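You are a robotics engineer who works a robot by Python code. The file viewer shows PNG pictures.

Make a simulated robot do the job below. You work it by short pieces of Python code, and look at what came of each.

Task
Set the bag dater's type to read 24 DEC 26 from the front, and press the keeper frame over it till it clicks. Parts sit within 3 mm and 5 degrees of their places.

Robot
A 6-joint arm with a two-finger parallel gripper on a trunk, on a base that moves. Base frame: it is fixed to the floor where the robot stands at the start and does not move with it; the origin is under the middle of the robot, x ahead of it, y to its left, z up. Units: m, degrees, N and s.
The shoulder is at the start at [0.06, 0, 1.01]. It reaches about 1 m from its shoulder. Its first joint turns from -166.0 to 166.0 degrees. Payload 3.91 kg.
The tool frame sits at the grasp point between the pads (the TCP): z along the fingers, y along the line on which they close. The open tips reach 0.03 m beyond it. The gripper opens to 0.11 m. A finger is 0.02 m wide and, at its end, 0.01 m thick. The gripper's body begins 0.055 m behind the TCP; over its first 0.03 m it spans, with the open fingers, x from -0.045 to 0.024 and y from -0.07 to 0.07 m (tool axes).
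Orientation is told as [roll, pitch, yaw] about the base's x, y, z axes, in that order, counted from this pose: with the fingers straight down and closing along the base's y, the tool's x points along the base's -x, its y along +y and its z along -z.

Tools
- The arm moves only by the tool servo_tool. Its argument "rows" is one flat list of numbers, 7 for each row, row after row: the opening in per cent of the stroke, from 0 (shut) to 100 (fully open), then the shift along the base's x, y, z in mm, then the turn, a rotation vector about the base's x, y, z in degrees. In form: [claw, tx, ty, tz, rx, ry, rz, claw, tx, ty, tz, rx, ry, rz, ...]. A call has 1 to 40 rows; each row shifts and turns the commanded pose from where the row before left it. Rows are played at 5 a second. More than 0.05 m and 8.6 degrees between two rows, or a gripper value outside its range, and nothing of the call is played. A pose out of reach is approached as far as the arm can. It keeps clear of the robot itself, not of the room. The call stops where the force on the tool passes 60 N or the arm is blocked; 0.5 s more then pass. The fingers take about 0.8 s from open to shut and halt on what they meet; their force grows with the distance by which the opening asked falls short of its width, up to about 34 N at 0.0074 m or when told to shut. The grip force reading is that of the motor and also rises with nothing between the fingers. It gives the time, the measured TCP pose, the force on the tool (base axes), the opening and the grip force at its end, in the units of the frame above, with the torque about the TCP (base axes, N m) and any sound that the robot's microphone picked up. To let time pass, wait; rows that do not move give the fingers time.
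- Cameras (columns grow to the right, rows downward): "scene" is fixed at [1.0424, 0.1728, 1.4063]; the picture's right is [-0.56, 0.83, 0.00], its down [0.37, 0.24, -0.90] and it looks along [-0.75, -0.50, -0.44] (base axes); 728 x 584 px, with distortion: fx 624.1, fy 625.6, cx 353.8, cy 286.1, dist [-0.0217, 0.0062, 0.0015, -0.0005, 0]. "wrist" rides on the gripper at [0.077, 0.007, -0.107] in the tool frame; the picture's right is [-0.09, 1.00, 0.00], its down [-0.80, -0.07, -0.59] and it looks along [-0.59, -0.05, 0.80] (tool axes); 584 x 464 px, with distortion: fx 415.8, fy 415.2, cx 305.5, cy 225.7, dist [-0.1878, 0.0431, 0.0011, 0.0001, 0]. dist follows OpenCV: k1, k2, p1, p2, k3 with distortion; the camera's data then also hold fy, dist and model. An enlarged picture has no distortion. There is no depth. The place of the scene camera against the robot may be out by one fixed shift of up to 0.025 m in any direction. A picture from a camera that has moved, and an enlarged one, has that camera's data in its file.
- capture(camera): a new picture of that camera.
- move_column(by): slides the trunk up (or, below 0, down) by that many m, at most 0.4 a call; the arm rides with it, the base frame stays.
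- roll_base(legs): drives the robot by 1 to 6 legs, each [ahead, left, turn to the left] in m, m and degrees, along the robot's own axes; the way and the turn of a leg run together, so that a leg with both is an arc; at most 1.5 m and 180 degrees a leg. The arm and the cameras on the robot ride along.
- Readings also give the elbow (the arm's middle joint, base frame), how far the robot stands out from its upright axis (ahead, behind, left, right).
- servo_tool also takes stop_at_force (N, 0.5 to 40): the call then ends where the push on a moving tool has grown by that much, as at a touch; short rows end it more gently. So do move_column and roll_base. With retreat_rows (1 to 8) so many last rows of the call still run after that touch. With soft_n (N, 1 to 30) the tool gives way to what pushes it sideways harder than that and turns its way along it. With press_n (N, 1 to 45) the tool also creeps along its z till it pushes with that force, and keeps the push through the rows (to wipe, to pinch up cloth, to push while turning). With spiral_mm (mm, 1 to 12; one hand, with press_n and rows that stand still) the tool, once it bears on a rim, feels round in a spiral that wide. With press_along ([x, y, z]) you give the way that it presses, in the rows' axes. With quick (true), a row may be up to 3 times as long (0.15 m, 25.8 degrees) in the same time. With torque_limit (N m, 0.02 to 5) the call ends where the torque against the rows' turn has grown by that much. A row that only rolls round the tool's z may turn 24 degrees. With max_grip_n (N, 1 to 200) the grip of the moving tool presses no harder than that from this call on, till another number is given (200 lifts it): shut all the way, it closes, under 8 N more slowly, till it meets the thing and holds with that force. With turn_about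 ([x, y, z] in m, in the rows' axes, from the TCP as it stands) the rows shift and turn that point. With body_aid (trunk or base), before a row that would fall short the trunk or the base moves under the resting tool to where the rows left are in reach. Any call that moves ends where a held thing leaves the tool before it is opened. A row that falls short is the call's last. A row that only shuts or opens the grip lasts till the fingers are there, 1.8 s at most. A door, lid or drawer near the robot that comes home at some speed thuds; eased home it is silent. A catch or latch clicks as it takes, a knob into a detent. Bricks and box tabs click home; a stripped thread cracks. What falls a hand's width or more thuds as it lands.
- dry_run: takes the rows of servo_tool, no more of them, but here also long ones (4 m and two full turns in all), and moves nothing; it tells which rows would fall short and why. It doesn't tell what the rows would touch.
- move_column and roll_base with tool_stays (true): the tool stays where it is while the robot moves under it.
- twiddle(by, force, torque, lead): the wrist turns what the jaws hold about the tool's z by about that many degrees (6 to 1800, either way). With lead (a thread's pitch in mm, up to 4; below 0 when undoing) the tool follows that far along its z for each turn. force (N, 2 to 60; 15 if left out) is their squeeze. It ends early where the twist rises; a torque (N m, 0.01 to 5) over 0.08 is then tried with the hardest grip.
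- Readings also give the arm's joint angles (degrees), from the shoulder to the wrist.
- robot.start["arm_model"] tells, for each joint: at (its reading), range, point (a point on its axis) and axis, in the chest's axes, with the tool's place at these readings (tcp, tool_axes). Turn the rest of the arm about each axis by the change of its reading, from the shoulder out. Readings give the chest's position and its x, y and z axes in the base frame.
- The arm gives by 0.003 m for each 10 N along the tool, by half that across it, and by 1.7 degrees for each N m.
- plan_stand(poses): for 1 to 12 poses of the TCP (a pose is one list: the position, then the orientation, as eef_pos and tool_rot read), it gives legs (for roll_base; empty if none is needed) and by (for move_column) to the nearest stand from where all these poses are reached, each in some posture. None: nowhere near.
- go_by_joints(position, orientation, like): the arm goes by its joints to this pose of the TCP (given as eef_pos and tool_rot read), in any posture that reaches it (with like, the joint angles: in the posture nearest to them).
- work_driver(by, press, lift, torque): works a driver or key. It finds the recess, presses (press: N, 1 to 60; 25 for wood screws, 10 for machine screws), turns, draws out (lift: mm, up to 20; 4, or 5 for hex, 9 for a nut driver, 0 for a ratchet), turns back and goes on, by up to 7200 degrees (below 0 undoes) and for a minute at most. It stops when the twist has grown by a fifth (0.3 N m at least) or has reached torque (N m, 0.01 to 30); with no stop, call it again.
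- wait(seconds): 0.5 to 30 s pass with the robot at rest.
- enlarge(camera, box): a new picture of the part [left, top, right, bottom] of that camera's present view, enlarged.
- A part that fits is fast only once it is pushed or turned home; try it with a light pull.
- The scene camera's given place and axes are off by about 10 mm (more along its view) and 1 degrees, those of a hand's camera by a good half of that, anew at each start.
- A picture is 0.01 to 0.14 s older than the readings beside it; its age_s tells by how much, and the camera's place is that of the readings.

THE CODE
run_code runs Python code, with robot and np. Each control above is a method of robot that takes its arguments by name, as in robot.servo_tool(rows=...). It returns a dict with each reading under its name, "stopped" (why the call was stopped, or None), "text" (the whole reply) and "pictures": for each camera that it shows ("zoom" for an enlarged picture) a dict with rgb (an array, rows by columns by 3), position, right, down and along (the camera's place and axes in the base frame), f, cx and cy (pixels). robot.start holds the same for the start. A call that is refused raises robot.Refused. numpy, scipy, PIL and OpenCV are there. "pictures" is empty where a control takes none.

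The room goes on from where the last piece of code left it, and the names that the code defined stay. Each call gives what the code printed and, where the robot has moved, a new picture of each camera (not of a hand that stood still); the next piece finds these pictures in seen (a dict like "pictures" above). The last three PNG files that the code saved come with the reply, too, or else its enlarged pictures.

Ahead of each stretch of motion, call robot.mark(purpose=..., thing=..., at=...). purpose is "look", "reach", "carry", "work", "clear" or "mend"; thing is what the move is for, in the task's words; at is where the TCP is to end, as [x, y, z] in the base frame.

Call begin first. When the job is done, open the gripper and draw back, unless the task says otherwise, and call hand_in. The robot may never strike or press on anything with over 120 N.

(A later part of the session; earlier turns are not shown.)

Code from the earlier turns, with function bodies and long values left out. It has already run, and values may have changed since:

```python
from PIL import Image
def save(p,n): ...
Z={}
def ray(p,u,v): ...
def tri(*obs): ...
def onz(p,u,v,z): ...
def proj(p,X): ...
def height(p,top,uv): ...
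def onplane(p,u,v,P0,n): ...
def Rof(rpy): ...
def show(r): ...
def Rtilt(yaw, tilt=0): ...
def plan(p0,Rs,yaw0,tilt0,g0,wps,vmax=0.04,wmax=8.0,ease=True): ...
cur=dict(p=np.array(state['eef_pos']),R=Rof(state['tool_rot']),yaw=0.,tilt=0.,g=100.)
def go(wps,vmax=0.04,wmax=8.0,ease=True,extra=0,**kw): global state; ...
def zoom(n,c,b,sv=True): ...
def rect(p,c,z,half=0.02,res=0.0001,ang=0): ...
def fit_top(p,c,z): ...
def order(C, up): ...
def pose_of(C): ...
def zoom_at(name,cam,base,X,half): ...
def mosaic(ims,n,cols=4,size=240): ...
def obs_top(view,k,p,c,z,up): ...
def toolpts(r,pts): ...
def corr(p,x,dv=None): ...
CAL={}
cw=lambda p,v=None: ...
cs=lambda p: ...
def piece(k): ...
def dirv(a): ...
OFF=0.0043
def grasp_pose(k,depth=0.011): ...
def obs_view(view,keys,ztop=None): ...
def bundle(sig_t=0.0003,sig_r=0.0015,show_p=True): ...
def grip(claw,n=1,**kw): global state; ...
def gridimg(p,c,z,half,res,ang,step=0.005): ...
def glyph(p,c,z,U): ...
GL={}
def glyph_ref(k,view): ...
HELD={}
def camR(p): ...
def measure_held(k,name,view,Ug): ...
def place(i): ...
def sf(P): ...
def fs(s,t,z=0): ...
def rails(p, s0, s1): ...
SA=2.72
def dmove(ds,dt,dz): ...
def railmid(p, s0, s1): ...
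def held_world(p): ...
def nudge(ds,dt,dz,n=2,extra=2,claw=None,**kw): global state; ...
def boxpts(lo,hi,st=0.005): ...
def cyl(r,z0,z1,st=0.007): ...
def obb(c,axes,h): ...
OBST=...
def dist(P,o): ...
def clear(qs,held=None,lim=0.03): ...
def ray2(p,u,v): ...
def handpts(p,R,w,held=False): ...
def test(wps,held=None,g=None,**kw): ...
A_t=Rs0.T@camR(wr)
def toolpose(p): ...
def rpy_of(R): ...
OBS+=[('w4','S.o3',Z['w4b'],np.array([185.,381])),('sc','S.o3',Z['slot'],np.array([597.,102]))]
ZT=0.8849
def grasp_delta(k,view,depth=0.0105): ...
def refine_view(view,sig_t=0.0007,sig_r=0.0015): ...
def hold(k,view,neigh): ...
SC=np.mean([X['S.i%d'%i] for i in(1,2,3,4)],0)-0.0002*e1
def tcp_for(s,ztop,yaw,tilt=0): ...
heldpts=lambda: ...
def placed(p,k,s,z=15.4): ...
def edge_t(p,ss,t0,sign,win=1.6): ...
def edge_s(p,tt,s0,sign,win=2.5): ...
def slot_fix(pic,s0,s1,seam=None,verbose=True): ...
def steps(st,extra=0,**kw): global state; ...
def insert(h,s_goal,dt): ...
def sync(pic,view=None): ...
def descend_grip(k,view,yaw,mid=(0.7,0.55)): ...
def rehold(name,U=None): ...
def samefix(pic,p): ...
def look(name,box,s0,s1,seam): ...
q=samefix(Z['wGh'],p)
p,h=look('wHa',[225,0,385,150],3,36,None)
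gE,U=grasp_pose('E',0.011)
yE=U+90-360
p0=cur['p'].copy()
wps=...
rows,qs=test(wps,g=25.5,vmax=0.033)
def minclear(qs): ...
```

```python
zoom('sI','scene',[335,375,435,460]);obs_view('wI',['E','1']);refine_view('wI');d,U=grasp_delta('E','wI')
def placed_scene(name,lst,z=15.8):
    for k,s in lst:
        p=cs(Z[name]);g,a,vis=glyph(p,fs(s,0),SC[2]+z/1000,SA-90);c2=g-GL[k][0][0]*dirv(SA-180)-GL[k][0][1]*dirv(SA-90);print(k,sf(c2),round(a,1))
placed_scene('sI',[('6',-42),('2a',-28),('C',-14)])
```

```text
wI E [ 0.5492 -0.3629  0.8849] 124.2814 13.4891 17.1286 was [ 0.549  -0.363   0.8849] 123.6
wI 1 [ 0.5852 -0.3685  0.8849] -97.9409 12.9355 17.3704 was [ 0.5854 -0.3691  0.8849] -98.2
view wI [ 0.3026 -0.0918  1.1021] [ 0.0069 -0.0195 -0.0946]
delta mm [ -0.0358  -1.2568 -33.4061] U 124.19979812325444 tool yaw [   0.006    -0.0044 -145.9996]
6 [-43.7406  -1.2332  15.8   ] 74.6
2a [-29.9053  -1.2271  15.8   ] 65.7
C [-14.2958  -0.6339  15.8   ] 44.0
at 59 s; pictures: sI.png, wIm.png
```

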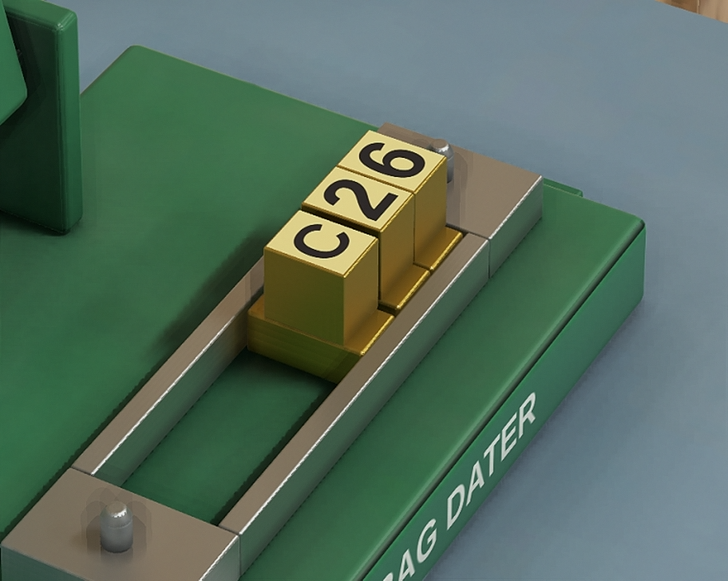

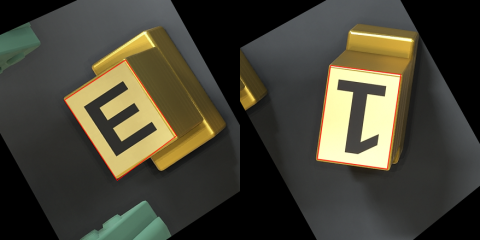

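```python
r=descend_grip('E','wI',yE,mid=(1,0.5))
```

```text
sync mm [ 0.1491  1.078  -0.2165]
delta mm [ -0.0358  -1.2568 -33.2978] U 124.19979812325444 tool yaw [   0.006    -0.0044 -145.9996]
{'time': 60.4, 'eef_pos': [0.5453, -0.3662, 0.9043], 'tool_rot': [-0.2, 0.1, -146.3], 'contact_force': [0.8, 0.4, -1.0], 'wrist_torque': [0.01, 0.02, -0.04], 'width': 0.0282, 'grasp_force': 0.1, 'joint angles': [30.8, 51.4, 0.0, 65.4, 0.1, 63.3, 115.3], 'stopped': None}
err mm [-0.2693 -0.5911 -0.0437] deg [0.2219 0.0276 0.0667]
{'time': 61.6, 'eef_pos': [0.5453, -0.3664, 0.9041], 'tool_rot': [-0.2, 0.1, -146.3], 'contact_force': [-0.2, 0.2, -0.8], 'wrist_torque': [-0.01, -0.02, -0.01], 'width': 0.0175, 'grasp_force': 19.4, 'joint angles': [30.8, 51.4, 0.0, 65.5, 0.1, 63.2, 115.4], 'stopped': None}
at 62 s; pictures: scene, wrist
```

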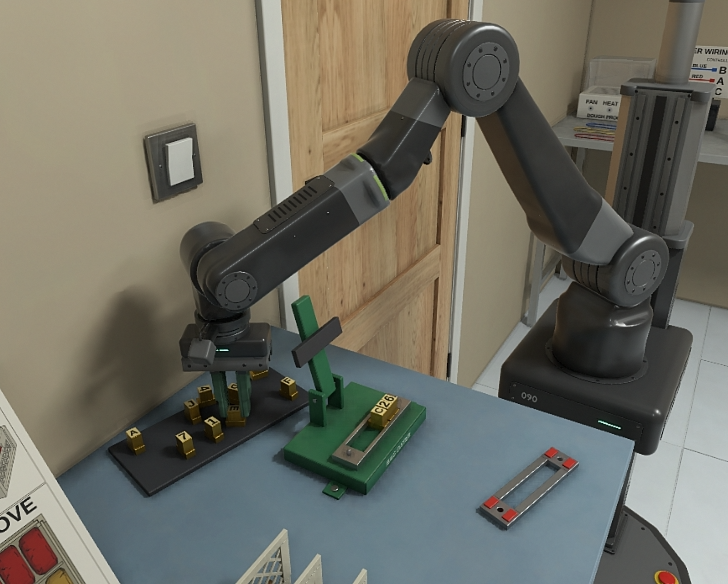

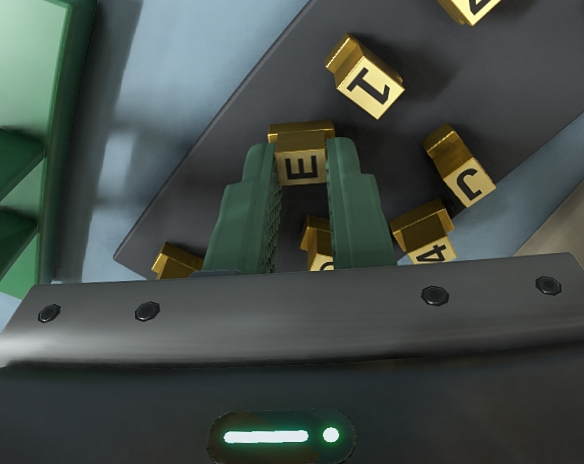

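```python
hold('E','wJ',['1','J'])
sync(Z['wJh'],'wJ')
p0=cur['p'].copy();hv=tcp_for(4.5,30,SA);print(hv)
wps=[(p0+[0.002,0,0.04],yE+1,0,0),([0.605,-0.315,0.985],-110,0,0),([0.615,-0.24,0.99],-70,0,0),([0.565,-0.182,0.98],-25,0,0),(hv+[0.028,0.002,0.02],0,0,0),(hv,SA,0,0)]
rows,qs=test(wps,heldpts(),vmax=0.03,wmax=8.4)
```

```text
wJ 1 [ 0.5864 -0.3686  0.8849] -98.0213 12.9755 17.4323 was [ 0.5854 -0.3691  0.8849] -98.2
wJ J [ 0.575  -0.4216  0.8848] -106.2774 13.601 17.0801 was [ 0.5741 -0.4217  0.8848] -106.7
view wJ [-1.0415 -0.5738 -0.5754] [ 0.0253  0.0049 -0.0148]
held E moved mm [-0.0074 -0.4753  0.0419] area 56.5 57.9 in tool mm [ 4.4033 -0.1561 18.2473]
sync mm [-0.1591 -0.5276 -0.6661]
[ 0.4827 -0.184   0.9302]
23 rows
{'housing-platen': (21, 22.0), 'housing-lever': (29, 1.0)}
at 62 s; pictures: wJm.png, wJh.png, hv.png
```

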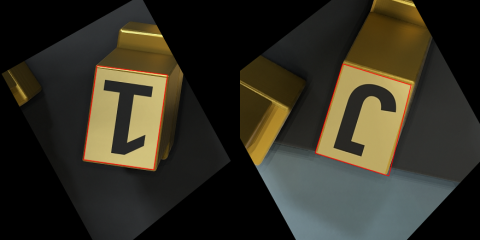

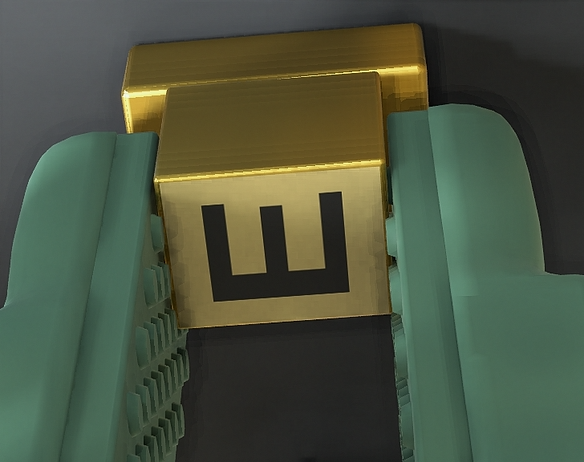

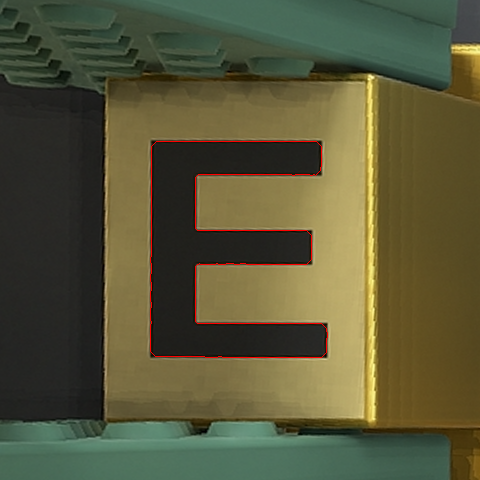

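```python
def deeper(mm):
    c=HELD['c'];dc=c/np.linalg.norm(c)*mm/1000;HELD['c']=c+dc;HELD['tool']=HELD['tool']+A_t@dc;print(HELD['tool']*1000)
deeper(1.1)
hv=tcp_for(5,30.5,SA);wps[-2]=(hv+[0.028,0.002,0.02],0,0,0);wps[-1]=(hv,SA,0,0)
robot.mark(purpose='carry',thing='type E',at=tcp_for(-0.9,16.5,SA).tolist())
r=go(wps,vmax=0.03,wmax=8.4,extra=2)
```

```text
[ 3.8789 -0.2159 19.2124]
{'time': 66.7, 'eef_pos': [0.482, -0.1838, 0.9318], 'tool_rot': [0.3, -0.1, 2.7], 'contact_force': [-0.4, -0.6, -0.8], 'wrist_torque': [-0.03, 0.0, 0.0], 'width': 0.0175, 'grasp_force': 19.1, 'joint angles': [15.4, 33.8, 0.0, 93.3, 0.3, 52.8, -18.2], 'stopped': None}
err mm [-0.7175  0.0984  0.0929] deg [ 0.3044 -0.0857 -0.0197]
at 67 s; pictures: scene, wrist
```

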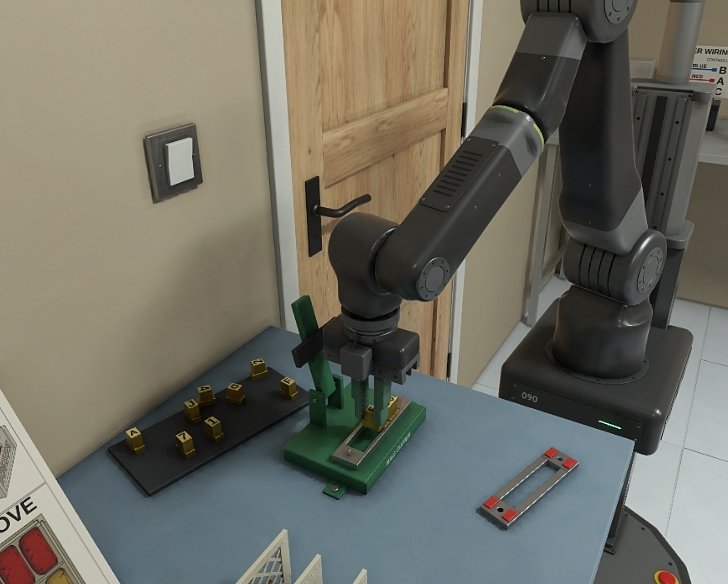

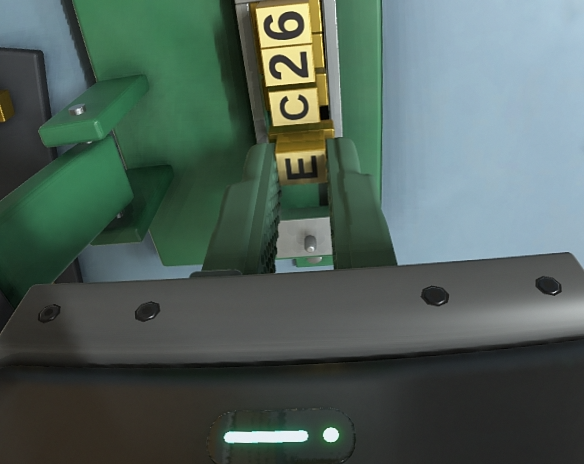

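```python
zoom('wKh','wrist',[245,115,365,215],False);rehold('wKh')
p,h=look('wKa',[215,0,395,150],-60,-8,-49.3)
def placed_w(p,lst,z=16.8):
    for k,s in lst:
        g,a,vis=glyph(p,fs(s,0),SC[2]+z/1000,SA-90);c2=g-GL[k][0][0]*dirv(SA-180)-GL[k][0][1]*dirv(SA-90);print(k,sf(c2),round(a,1),round(GL[k][1],1))
placed_w(p,[('6',-42),('2a',-28),('C',-13)])
Image.fromarray(gridimg(p,fs(-25,0),SC[2],0.03,0.00007,SA)[120:740]).save('g1.png')
```

```text
shift in grip (s,t) [ 0.0129 -0.0212] area 57.7
fix: width 36.32 slope deg -0.21 inliers 19 shift [-0.675  -1.35   -0.2334]
held [ 4.846   1.1441 30.5317] -0.05
6 [-42.3463  -0.2373  16.8   ] 72.7 72.8
2a [-28.6016  -0.2596  16.8   ] 64.3 63.9
C [-13.1054   0.3207  16.8   ] 43.0 43.4
at 67 s; pictures: wKa.png, g1.png
```

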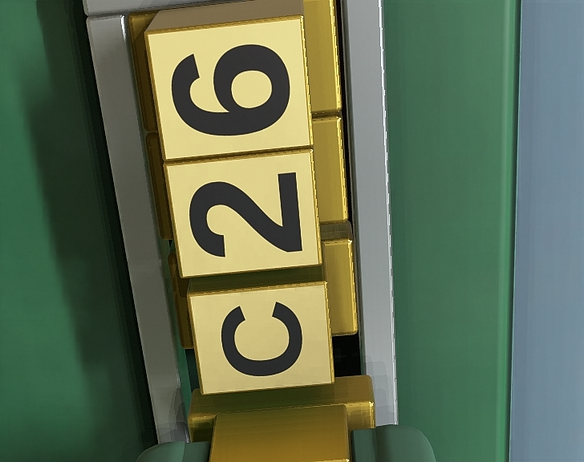

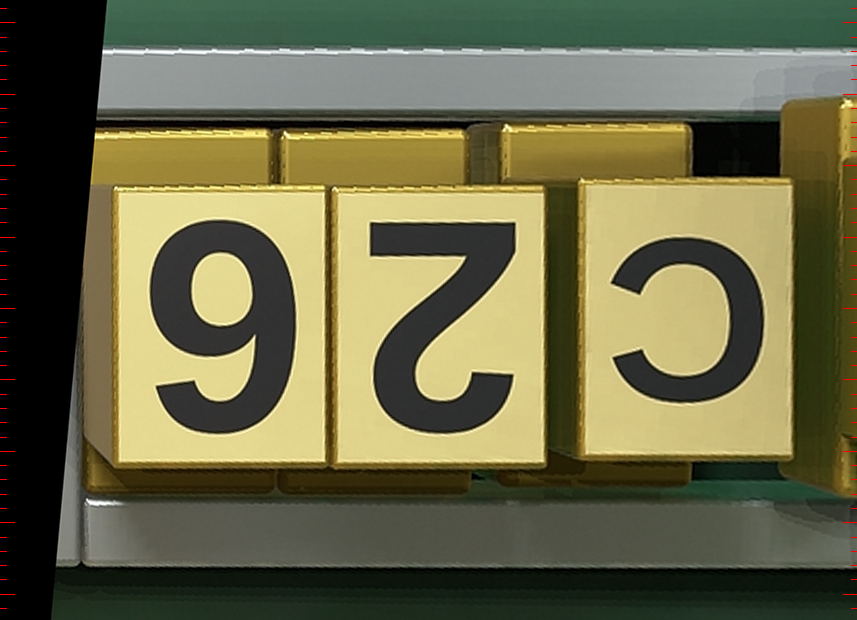

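```python
r=nudge(2.4-h[0],-h[1]-0.1,28-h[2],n=2)
p,h=look('wLa',[215,0,395,150],-48,-8,-49.3)
Image.fromarray(gridimg(p,fs(-15,0),SC[2],0.02,0.00005,SA)[:, 300:]).save('g1.png')
```

```text
{'time': 67.6, 'eef_pos': [0.4803, -0.1843, 0.93], 'tool_rot': [0.3, -0.1, 2.7], 'contact_force': [0.0, -0.4, 0.4], 'wrist_torque': [0.01, 0.01, 0.01], 'width': 0.0175, 'grasp_force': 19.0, 'joint angles': [15.6, 33.9, 0.0, 93.7, 0.3, 52.3, -18.3], 'stopped': None}
mean force [0.13, -0.19, -0.99]
fix: width 36.3 slope deg 0.11 inliers 21 shift [-0.3625 -1.     -0.2293]
held [ 2.7994 -0.0355 27.8029] 0.02
at 68 s; pictures: scene, wrist, wLa.png, g1.png
```

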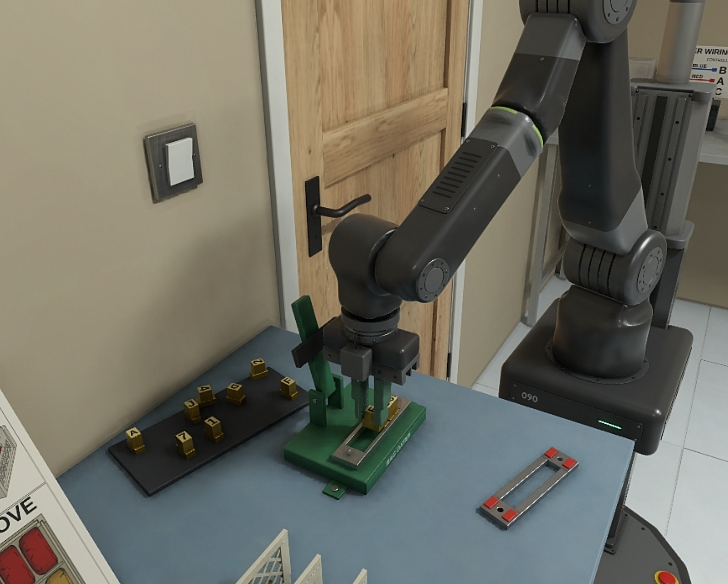

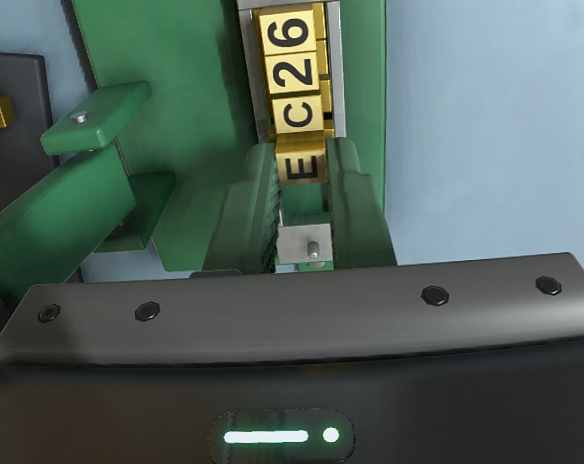

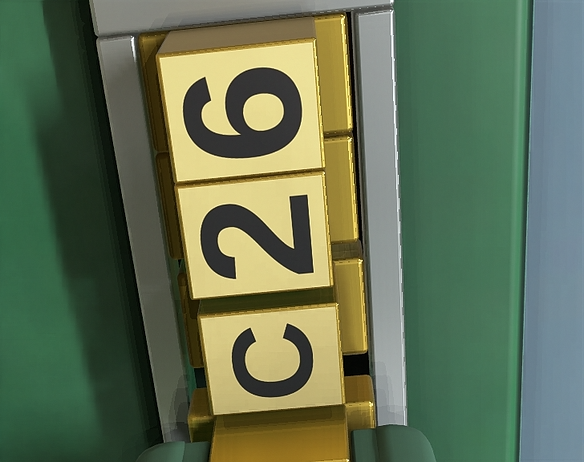

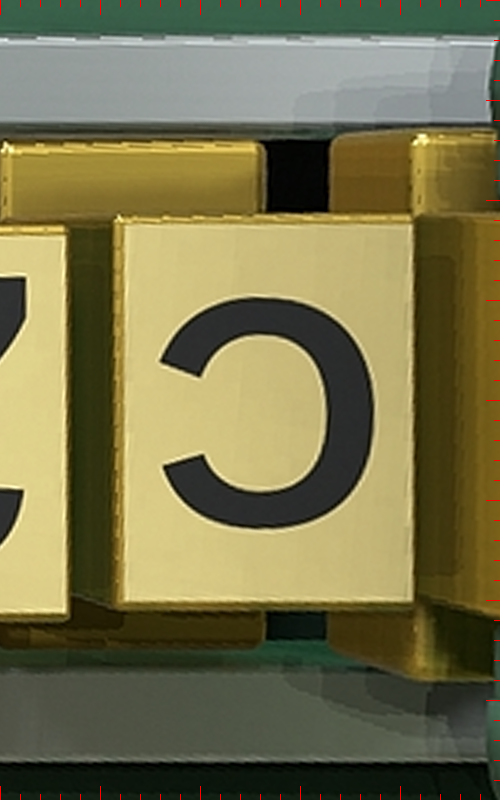

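```python
def insert(h,s_goal,dt):
    ds=s_goal-h[0];dz=17.4-h[2]
    return steps([(0,dt,-0.6),(0,0,-1.6),(0,0,-2.2),(ds*.3,0,(dz+4.4)*.45),(ds*.35,0,(dz+4.4)*.35),(ds*.25,0,(dz+4.4)*.12),(ds*.1,0,(dz+4.4)*.08),(0,0,-.9),(0,0,-.9),(0,0,-.9),(0,0,-.9)],stop_at_force=3)
r=insert(h,-0.9,-0.25)
p,h=look('wMa',[215,0,395,190],-48,-12,-49.3);placed_w(p,[('6',-42),('2a',-28),('C',-14.5)]);zoom('sM','scene',[335,375,435,460])
```

```text
{'time': 70.3, 'eef_pos': [0.4771, -0.1855, 0.9168], 'tool_rot': [0.3, -0.1, 2.7], 'contact_force': [0.4, -0.8, -1.1], 'wrist_torque': [0.03, -0.04, 0.0], 'width': 0.0175, 'grasp_force': 18.9, 'joint angles': [15.8, 34.8, 0.0, 94.8, 0.3, 50.4, -18.5], 'stopped': "stopped in row 11: the force on the tool changed by as much as was asked; the commanded pose now lies on the row's line, as far along as the tool got"}
  >> stopped in row 11: the force on the tool changed by as much as was asked; the commanded pose now lies on the row's line, as far along as the tool got
fix: width 36.35 slope deg 0.03 inliers 21 shift [ 0.5875 -0.55   -0.2835]
held [-0.7314 -0.1561 16.2808] -0.02
6 [-42.4183  -0.2363  16.8   ] 72.8 72.8
2a [-28.6857  -0.25    16.8   ] 64.3 63.9
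C [-14.9621   0.3684  16.8   ] 43.2 43.4
at 70 s; pictures: scene, wrist, wMa.png, sM.png
```

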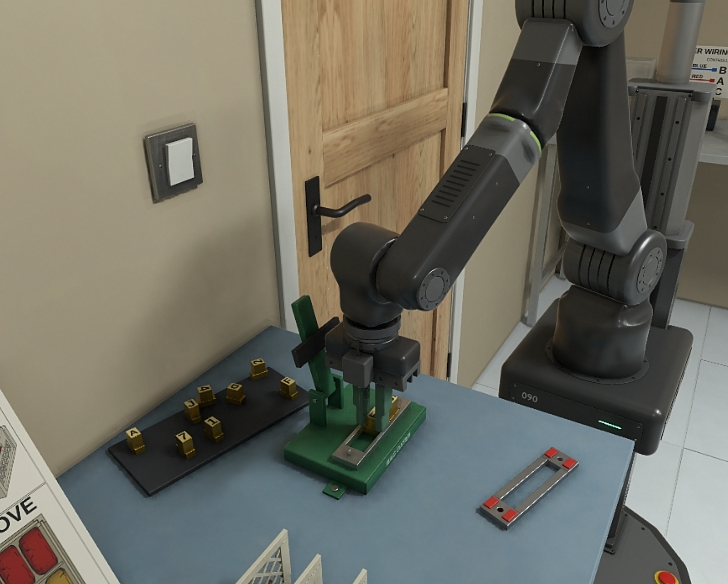

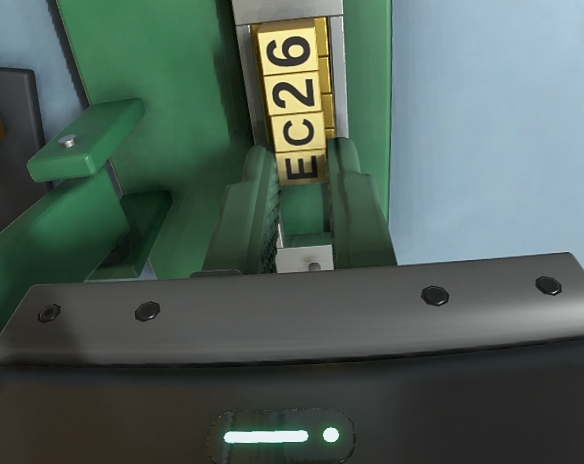

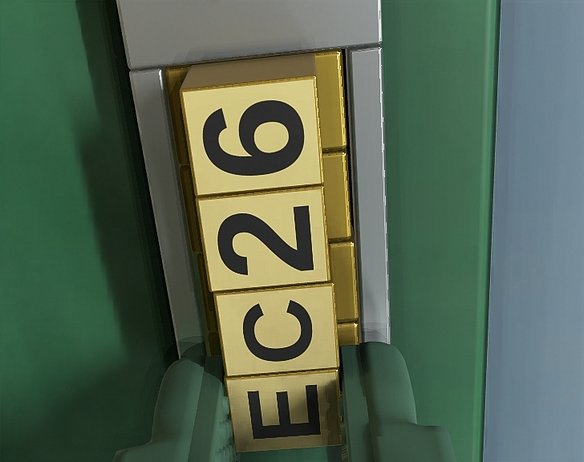

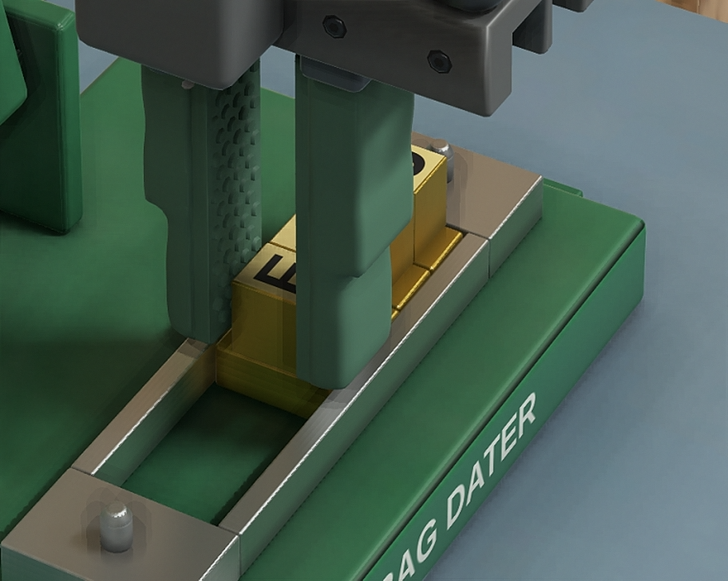

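```python
sync(Z['wMa'])
gD,U=grasp_pose('D',0.011);yD=U-90;print(gD,yD)
p0=cur['p'].copy()
wps=[(p0+[0.003,0,0.028],SA,0,25.5),([0.545,-0.182,0.975],4,0,25.5),([0.61,-0.25,0.99],7,0,25.5),([0.585,-0.365,0.975],10,0,25.5),(gD+[0.012,0.002,0.046],yD,0,25.5),(gD+[0,0,0.034],yD,0,25.5)]
rows,qs=test(wps,g=25.5,vmax=0.033)
assert minclear(qs)>0.012
robot.mark(purpose='clear',thing='type E',at=(p0+[0,0,0.028]).tolist())
r=grip(25.5)
robot.mark(purpose='reach',thing='type D',at=gD.tolist())
r=go(wps,vmax=0.033,extra=2)
```

```text
sync mm [-0.2936  1.7861  0.487 ]
[ 0.5077 -0.399   0.9039] 12.8124437996687
15 rows
{'housing-platen': (21, 0.0)}
{'time': 71.2, 'eef_pos': [0.4768, -0.1851, 0.9165], 'tool_rot': [-0.2, -0.3, 2.6], 'contact_force': [0.5, 0.5, -0.7], 'wrist_torque': [0.02, 0.02, -0.01], 'width': 0.0285, 'grasp_force': 0.0, 'joint angles': [15.6, 34.7, 0.0, 95.1, -0.1, 49.8, -18.1], 'stopped': None}
{'time': 74.7, 'eef_pos': [0.5058, -0.3997, 0.9396], 'tool_rot': [0.0, -0.1, 13.1], 'contact_force': [-0.4, 0.4, 0.4], 'wrist_torque': [-0.03, -0.01, -0.01], 'width': 0.0285, 'grasp_force': 0.1, 'joint angles': [35.6, 47.8, 0.0, 66.0, 0.2, 66.0, -48.7], 'stopped': None}
err mm [-1.8613 -0.6703  1.6543] deg [ 0.0224 -0.0975  0.2876]
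at 75 s; pictures: scene, wrist
```

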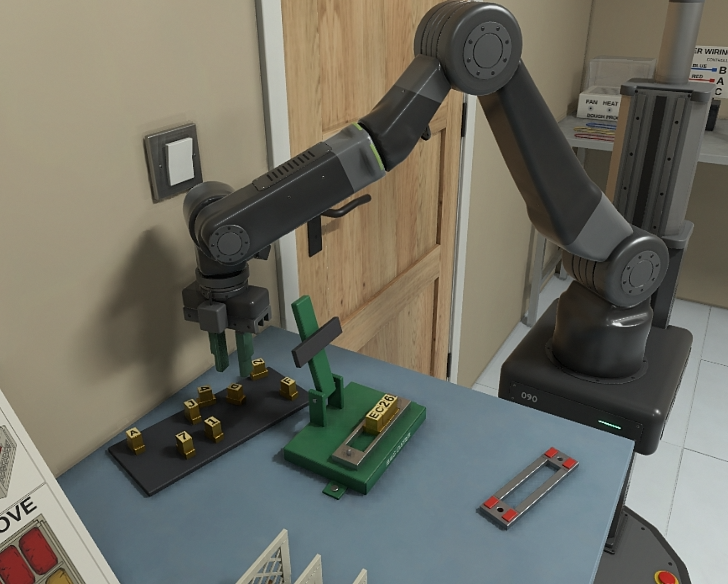

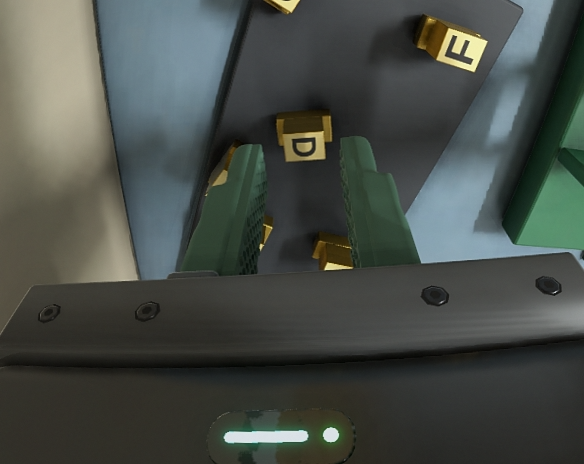

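```python
zoom('sN','scene',[335,375,435,460]);obs_view('wN',['D','2b','F']);refine_view('wN');d,U=grasp_delta('D','wN')
placed_scene('sN',[('6',-42),('2a',-28),('C',-14),('E',-1)],17)
```

```text
wN D [ 0.5122 -0.3942  0.8849] 102.6023 13.0595 9.3054 was [ 0.5119 -0.3981  0.8849] 102.8
wN 2b [ 0.4481 -0.4135  0.8849] -26.9191 12.6719 14.9574 was [ 0.4458 -0.4131  0.8849] -25.3
wN F [ 0.4608 -0.3424  0.8849] -95.6113 13.2152 17.2218 was [ 0.4595 -0.3421  0.8849] -95.7
view wN [-2.5934 -1.9163  3.7007] [-0.1202  0.0117 -1.0593]
delta mm [  1.4652   4.5007 -35.8641] U 101.605299191907 tool yaw [ 0.181  -0.188  13.0559]
6 [-42.3676  -0.4834  17.    ] 74.2
2a [-28.5783  -0.4906  17.    ] 65.6
C [-14.8198   0.1     17.    ] 43.7
E [-0.8964 -0.6313 17.    ] 58.2
at 75 s; pictures: sN.png, wNm.png
```

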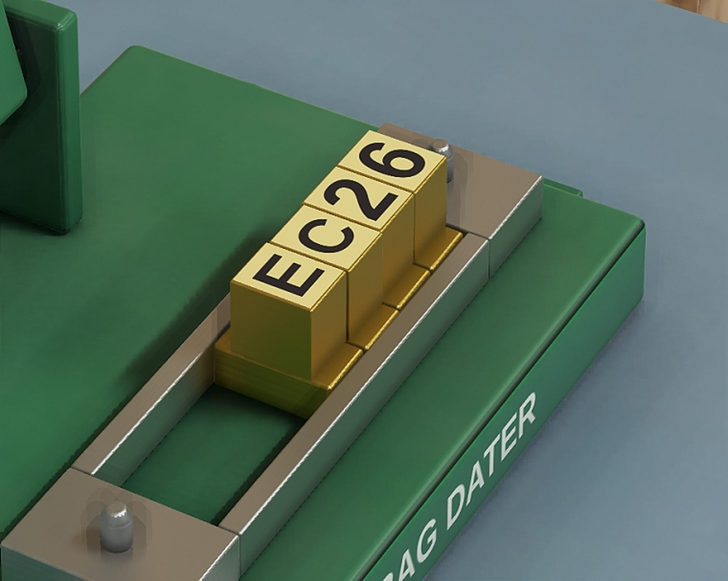

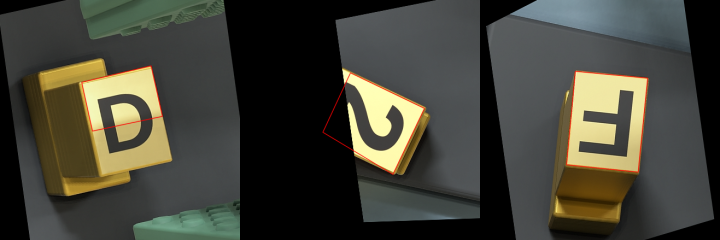

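```python
OBS[:]=[o for o in OBS if not(o[0]=='wN' and o[1][0] in 'D2')];CAL['dv'].pop('wN')
def grasp_delta(k,view,depth=0.0105):
    c,U=piece(k);p=cw(Z[view+k],view);g,a,vis=glyph(p,c,ZT,U);c2=g-GL[k][0][0]*dirv(U-90)-GL[k][0][1]*dirv(U)
    t,R=toolpose(Z[view+k]);dv=CAL['dv'].get(view,np.zeros(6));t=t+dv[:3]
    d=c2+OFF*dirv(U+90)+[0,0,0.03-depth]-t
    d[2]=0.5*d[2]+0.5*(ZT+0.03-depth-cur['p'][2])
    print('delta mm',d*1000,'seen-known',(c2-c)*1000,'area',a,GL[k][1]);assert np.linalg.norm(c2-c)<0.003;return d,U
r=descend_grip('D','wN',yD,mid=(1,0.5))
```

```text
sync mm [ 0.7644 -0.4675  0.8816]
delta mm [  0.5406   0.2913 -34.4546] seen-known [ 1.305  -0.1763 -0.0457] area 52.507500000000014 52.21750000000001
{'time': 76.3, 'eef_pos': [0.5094, -0.4001, 0.9031], 'tool_rot': [0.1, -0.1, 13.1], 'contact_force': [-0.1, -0.8, 0.2], 'wrist_torque': [0.03, 0.01, 0.01], 'width': 0.0285, 'grasp_force': 0.0, 'joint angles': [35.5, 50.5, 0.0, 67.2, 0.2, 62.1, -48.6], 'stopped': None}
err mm [ 0.4337 -0.894  -1.2728] deg [ 0.1199 -0.075   0.2876]
{'time': 77.4, 'eef_pos': [0.5092, -0.4, 0.903], 'tool_rot': [0.1, 0.0, 13.1], 'contact_force': [-0.3, -0.1, -0.1], 'wrist_torque': [-0.01, -0.02, 0.01], 'width': 0.0172, 'grasp_force': 18.8, 'joint angles': [35.5, 50.5, 0.0, 67.3, 0.1, 62.1, -48.5], 'stopped': None}
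at 77 s; pictures: scene, wrist
```

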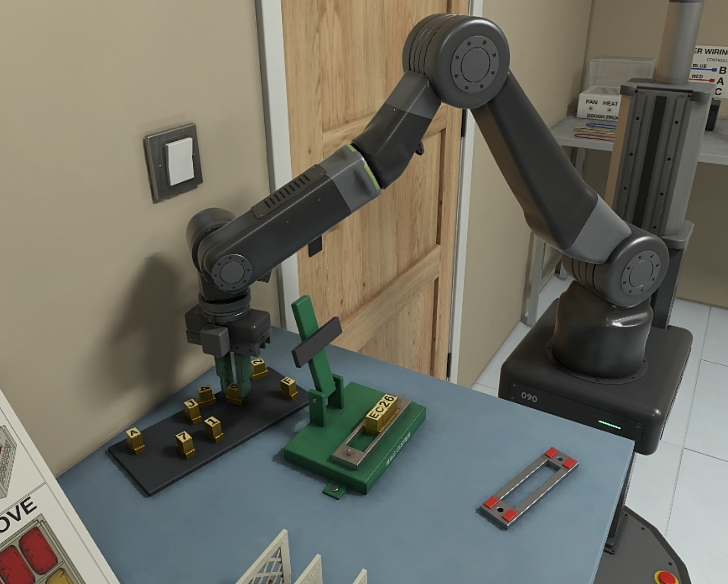

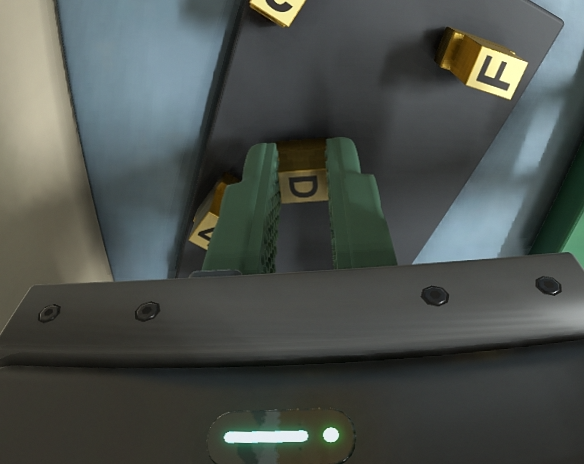

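```python
hold('D','wO',['F'])
sync(Z['wOh'],'wO')
p0=cur['p'].copy();hv=tcp_for(17.5,30.5,SA-180);print(hv)
wps=[(p0+[0.003,0.003,0.042],yD-1,0,0),([0.585,-0.365,0.985],-25,0,0),([0.625,-0.27,1.0],-85,0,0),([0.58,-0.185,0.985],-145,0,0),(hv+[0.028,0.002,0.02],-172,0,0),(hv,SA-180,0,0)]
rows,qs=test(wps,heldpts(),vmax=0.03,wmax=8.4)
```

```text
wO F [ 0.4592 -0.3421  0.8849] -95.6215 13.1231 17.0556 was [ 0.4595 -0.3421  0.8849] -95.7
view wO [ 0.1912 -0.2858  0.5119] [0.01   0.003  0.0122]
held D moved mm [-0.1552  0.1755 -0.0457] area 52.2 52.2 in tool mm [-3.2796  0.063  18.0736]
sync mm [-0.4434  0.4527 -1.0435]
[ 0.4946 -0.1835  0.9306]
27 rows
{'housing-platen': (21, 26.0)}
at 77 s; pictures: wOm.png, wOh.png, hv.png
```

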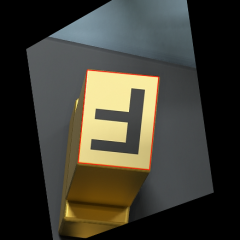

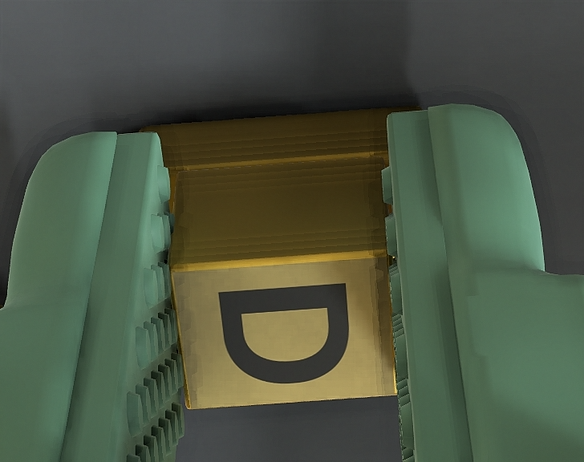

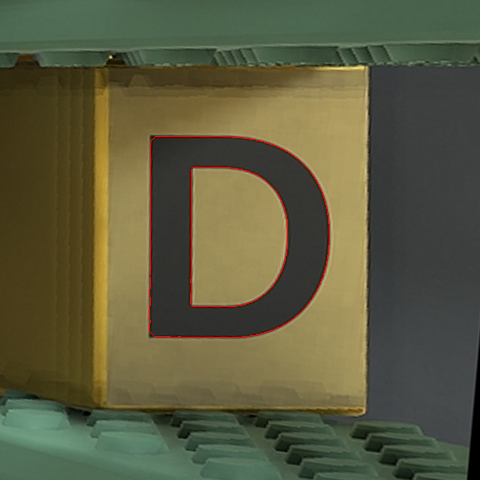

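```python
robot.mark(purpose='carry',thing='type D',at=tcp_for(12.9,16.6,SA-180).tolist())
r=go(wps,vmax=0.03,wmax=8.4,extra=2)
```

```text
{'time': 83.3, 'eef_pos': [0.4937, -0.1841, 0.9311], 'tool_rot': [-0.1, -0.1, -177.1], 'contact_force': [0.3, 0.7, -0.6], 'wrist_torque': [0.01, -0.01, -0.01], 'width': 0.0172, 'grasp_force': 19.2, 'joint angles': [15.0, 35.0, 0.0, 91.3, 0.0, 53.8, 162.2], 'stopped': None}
err mm [-0.9121 -0.6135  0.5317] deg [0.095  0.1048 0.1799]
at 83 s; pictures: scene, wrist
```

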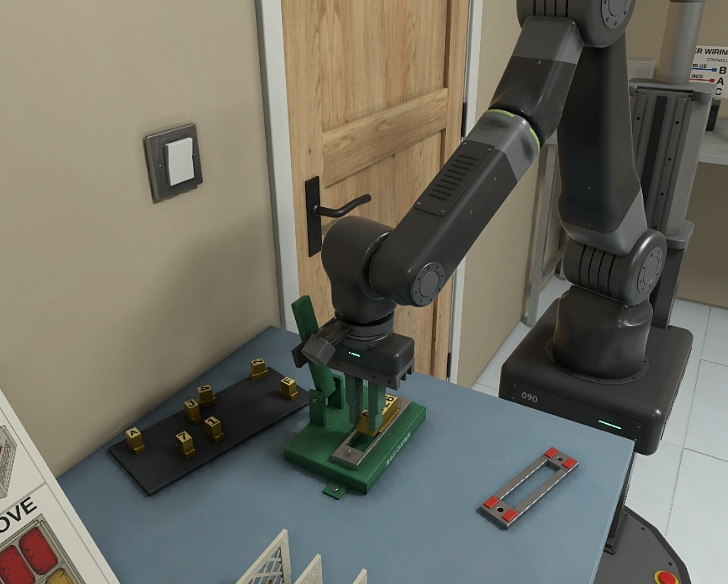

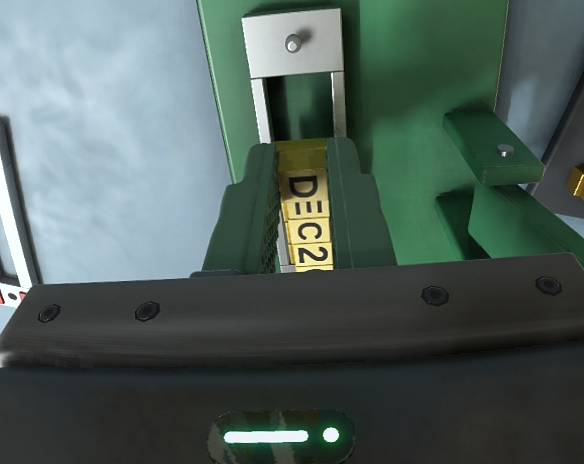

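```python
zoom('wPh','wrist',[245,115,365,215]);rehold('wPh')
p,h=look('wPa',[225,0,385,150],30,70,49.3)
zoom('wPb','wrist',[255,160,365,270]);q=samefix(Z['wPb'],p)
for k,s in [('C',-15),('2a',-28.6)]: placed_w(q,[(k,s)])
```

```text
shift in grip (s,t) [ 0.0126 -0.0071] area 52.5
fix: width 36.38 slope deg -0.11 inliers 21 shift [ 0.6625  0.5375 -0.5404]
held [16.6918  0.0416 30.7234] 0.16
C [-14.4671   0.443   16.8   ] 42.5 43.4
2a [-28.1231  -0.1734  16.8   ] 63.7 63.9
at 83 s; pictures: wPh.png, wPa.png, wPb.png
```

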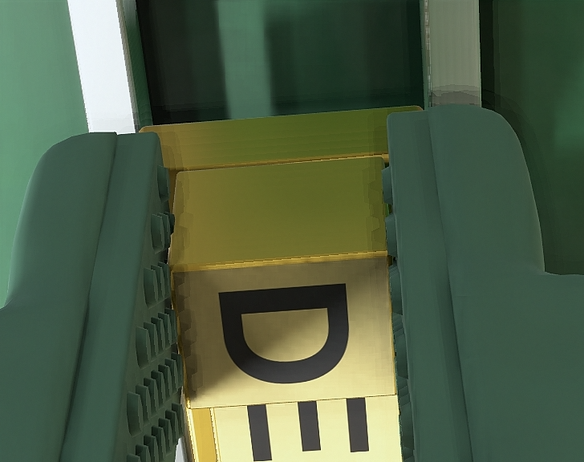

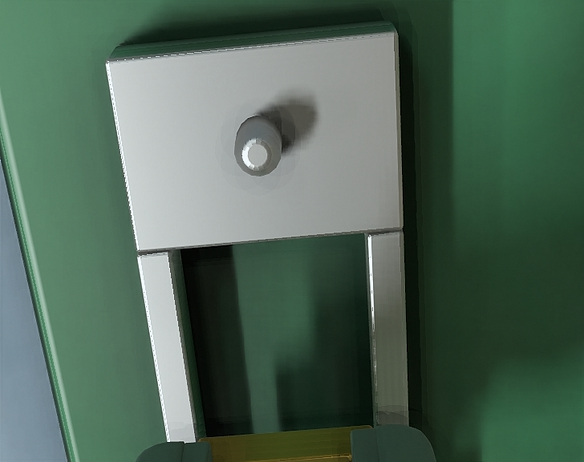

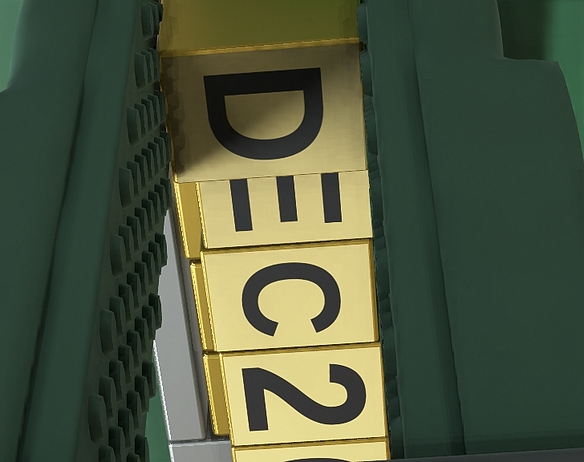

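```python
q=samefix(Z['wPh'],p);zb=held_world(p)[0][2]-0.026
fa,fb=sf(onz(q,138,128,zb)),sf(onz(q,423,106,zb));print(fa,fb);tf=(fa[1]+fb[1])/2-0.05
assert abs(tf)<0.6
def insert2(h,s_goal,dt,gap=1.9):
    d0=s_goal+gap-h[0];z0=27.6-h[2];ds=-gap;dz=17.4-27.6+3.8
    return steps([(d0*.6,dt*.7,z0*.4),(d0*.4,dt*.3,z0*.6),(0,0,-1.6),(0,0,-2.2),(ds*.3,0,dz*.45),(ds*.35,0,dz*.35),(ds*.25,0,dz*.12),(ds*.1,0,dz*.08),(0,0,-.9),(0,0,-.9),(0,0,-.9),(0,0,-.9)],stop_at_force=3)
r=insert2(h+[-0.3,0,0.3],12.8,-tf)
p,h=look('wQa',[225,0,385,150],30,68,49.3);zoom('wQb','wrist',[255,150,365,270]);zoom('sQ','scene',[335,375,435,460])
```

```text
[23.5449 12.9526  4.7234] [ 23.4875 -12.6356   4.7234]
{'time': 85.9, 'eef_pos': [0.4925, -0.1835, 0.9168], 'tool_rot': [-0.1, -0.1, -177.0], 'contact_force': [-0.6, 0.1, 0.3], 'wrist_torque': [0.03, 0.0, 0.02], 'width': 0.0172, 'grasp_force': 19.2, 'joint angles': [15.2, 36.2, 0.0, 92.3, 0.1, 51.6, 161.9], 'stopped': "stopped in row 10: the force on the tool changed by as much as was asked; the commanded pose now lies on the row's line, as far along as the tool got"}
  >> stopped in row 10: the force on the tool changed by as much as was asked; the commanded pose now lies on the row's line, as far along as the tool got
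fix: width 36.3 slope deg -0.12 inliers 21 shift [ 0.6875 -0.4125  0.0704]
held [13.8457 -0.4646 16.4349] 0.19
at 86 s; pictures: scene, wrist, wQa.png, wQb.png, sQ.png
```

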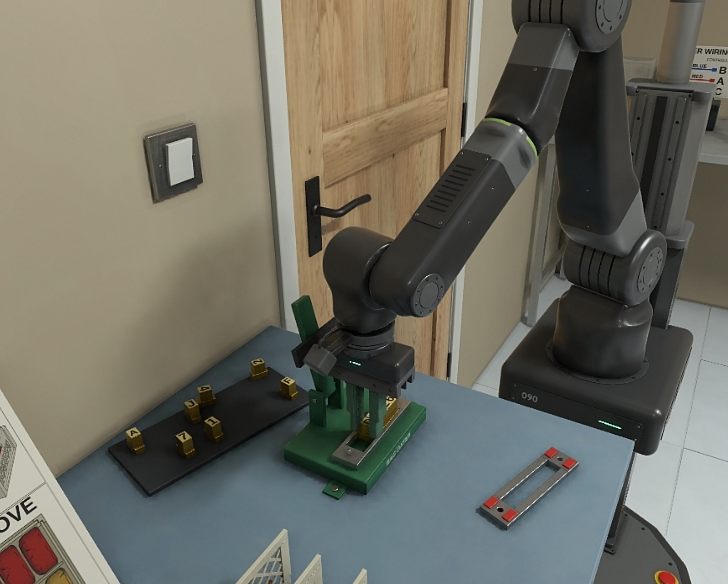

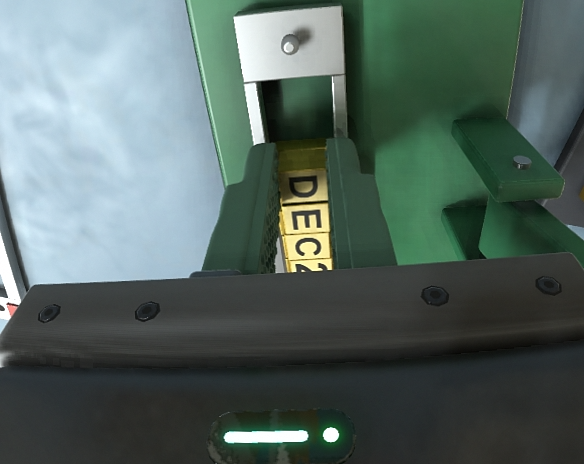

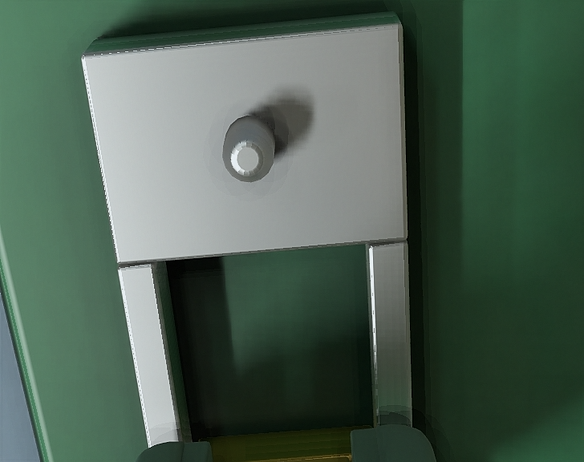

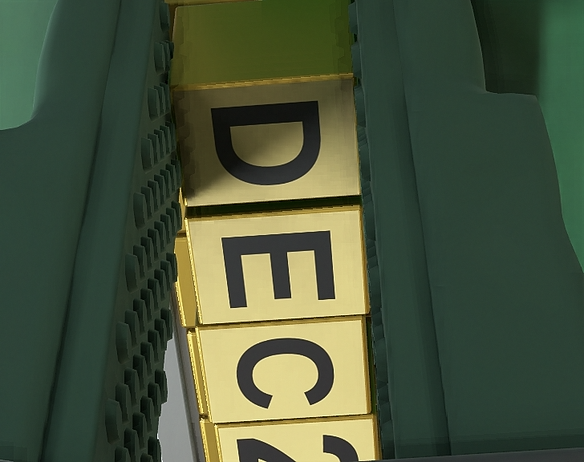

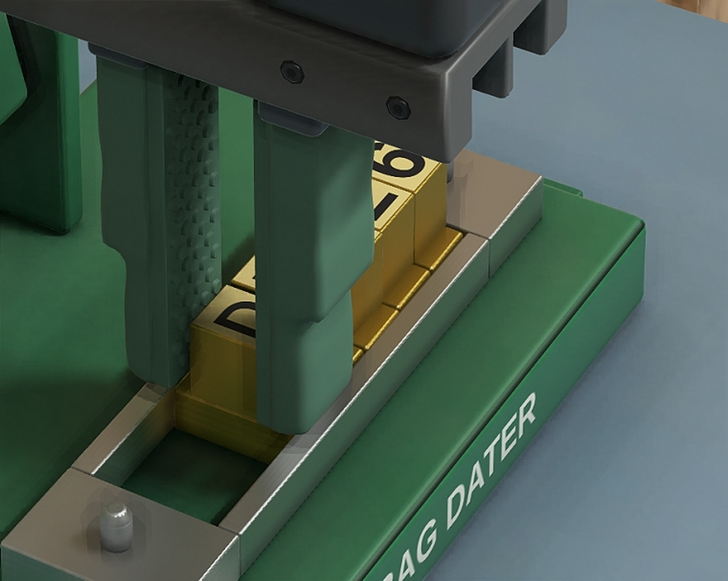

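```python
sync(Z['wQa'])
g4,U=grasp_pose('4',0.0105);y4=U+90-360;print(g4,y4);rt=dirv(U-90)
clear(np.array([[*g4,y4,0,26]]));clear(np.array([[*(g4+[0,0,.016]+rt*.004),y4,0,26]]));clear(np.array([[*(g4+[0,0,.033]+rt*.010),y4,0,26]]))
p0=cur['p'].copy()
wps=[(p0+[0.003,0,0.028],SA-180,0,25.5),([0.555,-0.182,0.97],-170,0,25.5),([0.615,-0.25,0.98],-152,0,25.5),([0.595,-0.36,0.968],-131,0,25.5),(g4+rt*0.010+[0,0,0.033],y4,0,25.5)]
rows,qs=test(wps,g=25.5,vmax=0.033)
```

```text
sync mm [-0.7469  0.0037 -0.1851]
[ 0.5369 -0.4355  0.9043] -119.24065337195532
{'wrist-switch': (13, 0.0), 'housing-wall': (13, 0.0), 'wrist-wall': (15, 0.0), 'flange-wall': (25, 0.0)}
{'wrist-switch': (17, 0.0), 'housing-wall': (17, 0.0), 'wrist-wall': (18, 0.0), 'flange-switch': (26, 0.0), 'flange-wall': (28, 0.0)}
{'flange-switch': (20, 0.0), 'housing-wall': (22, 0.0), 'wrist-switch': (23, 0.0), 'wrist-wall': (23, 0.0)}
15 rows
{'flange-switch': (20, 14.0), 'housing-platen': (20, 0.0), 'housing-wall': (22, 14.0), 'wrist-switch': (23, 14.0), 'wrist-wall': (23, 14.0), 'housing-lever': (30, 0.0)}
at 86 s; pictures: none, as the robot has not moved
```

```python
robot.mark(purpose='clear',thing='type D',at=(p0+[0,0,0.028]).tolist())
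r=grip(25.5)
robot.mark(purpose='reach',thing='type 4',at=g4.tolist())
r=go(wps,vmax=0.033,extra=2)
```

```text
{'time': 86.6, 'eef_pos': [0.4921, -0.1838, 0.9171], 'tool_rot': [-0.2, -0.1, -177.0], 'contact_force': [0.7, 0.6, 0.3], 'wrist_torque': [-0.04, -0.01, 0.04], 'width': 0.0282, 'grasp_force': 0.0, 'joint angles': [15.2, 36.2, 0.0, 92.3, 0.1, 51.7, 161.9], 'stopped': None}
{'time': 90.1, 'eef_pos': [0.5422, -0.4281, 0.9378], 'tool_rot': [0.0, 0.0, -119.1], 'contact_force': [-0.3, -0.6, 0.6], 'wrist_torque': [0.01, 0.0, 0.03], 'width': 0.0282, 'grasp_force': 0.0, 'joint angles': [35.7, 53.3, 0.0, 55.5, 0.0, 71.2, 83.4], 'stopped': None}
err mm [ 0.3823 -1.3637  0.4522] deg [0.     0.     0.1407]
at 90 s; pictures: scene, wrist
```

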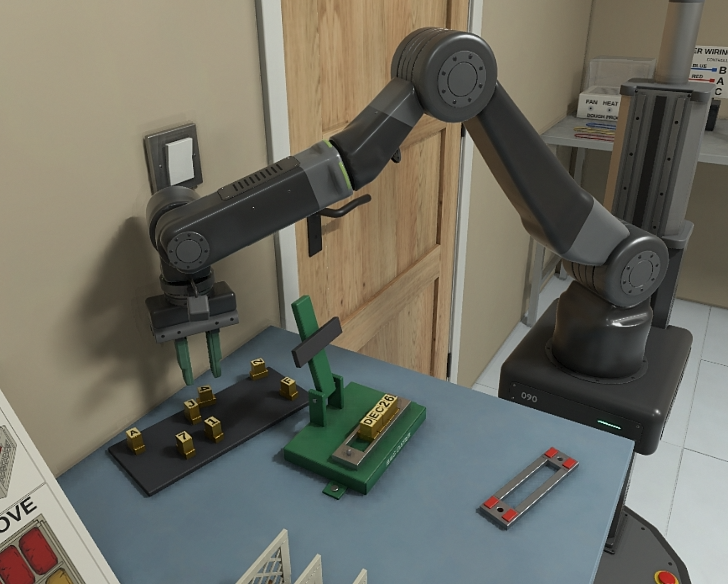

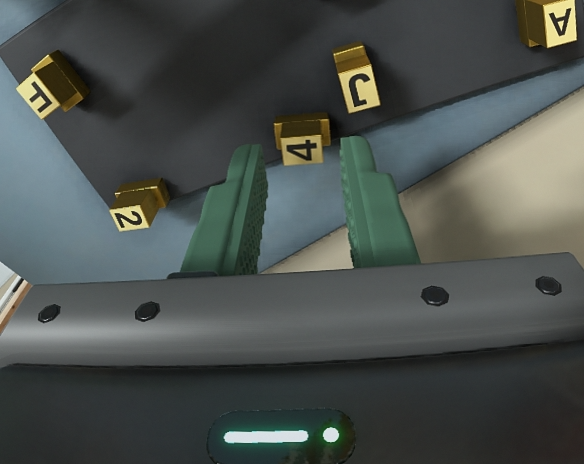

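```python
zoom('sR','scene',[335,375,435,460]);zoom('sR2','scene',[90,110,330,440]);obs_view('wR',['4','J']);d,U=grasp_delta('4','wR')
placed_scene('sR',[('6',-42),('2a',-28),('C',-14),('E',-1),('D',13)],17)
```

```text
wR 4 [ 0.5374 -0.4303  0.8848] 150.9685 13.2845 10.3815 was [ 0.539  -0.4317  0.8848] 150.8
wR J [ 0.5751 -0.4223  0.8848] -107.0554 12.956 16.967 was [ 0.5741 -0.4217  0.8848] -106.7
delta mm [ -6.1002  -8.0817 -32.9967] seen-known [ 0.8596 -0.3732  0.0522] area 63.120000000000005 63.58500000000001
6 [-42.3678  -0.484   17.    ] 74.2
2a [-28.5791  -0.4903  17.    ] 65.5
C [-14.8185   0.1006  17.    ] 43.7
E [-0.899  -0.6329 17.    ] 58.3
D [13.5017 -0.7073 17.    ] 54.0
at 90 s; pictures: sR.png, sR2.png, wRm.png
```

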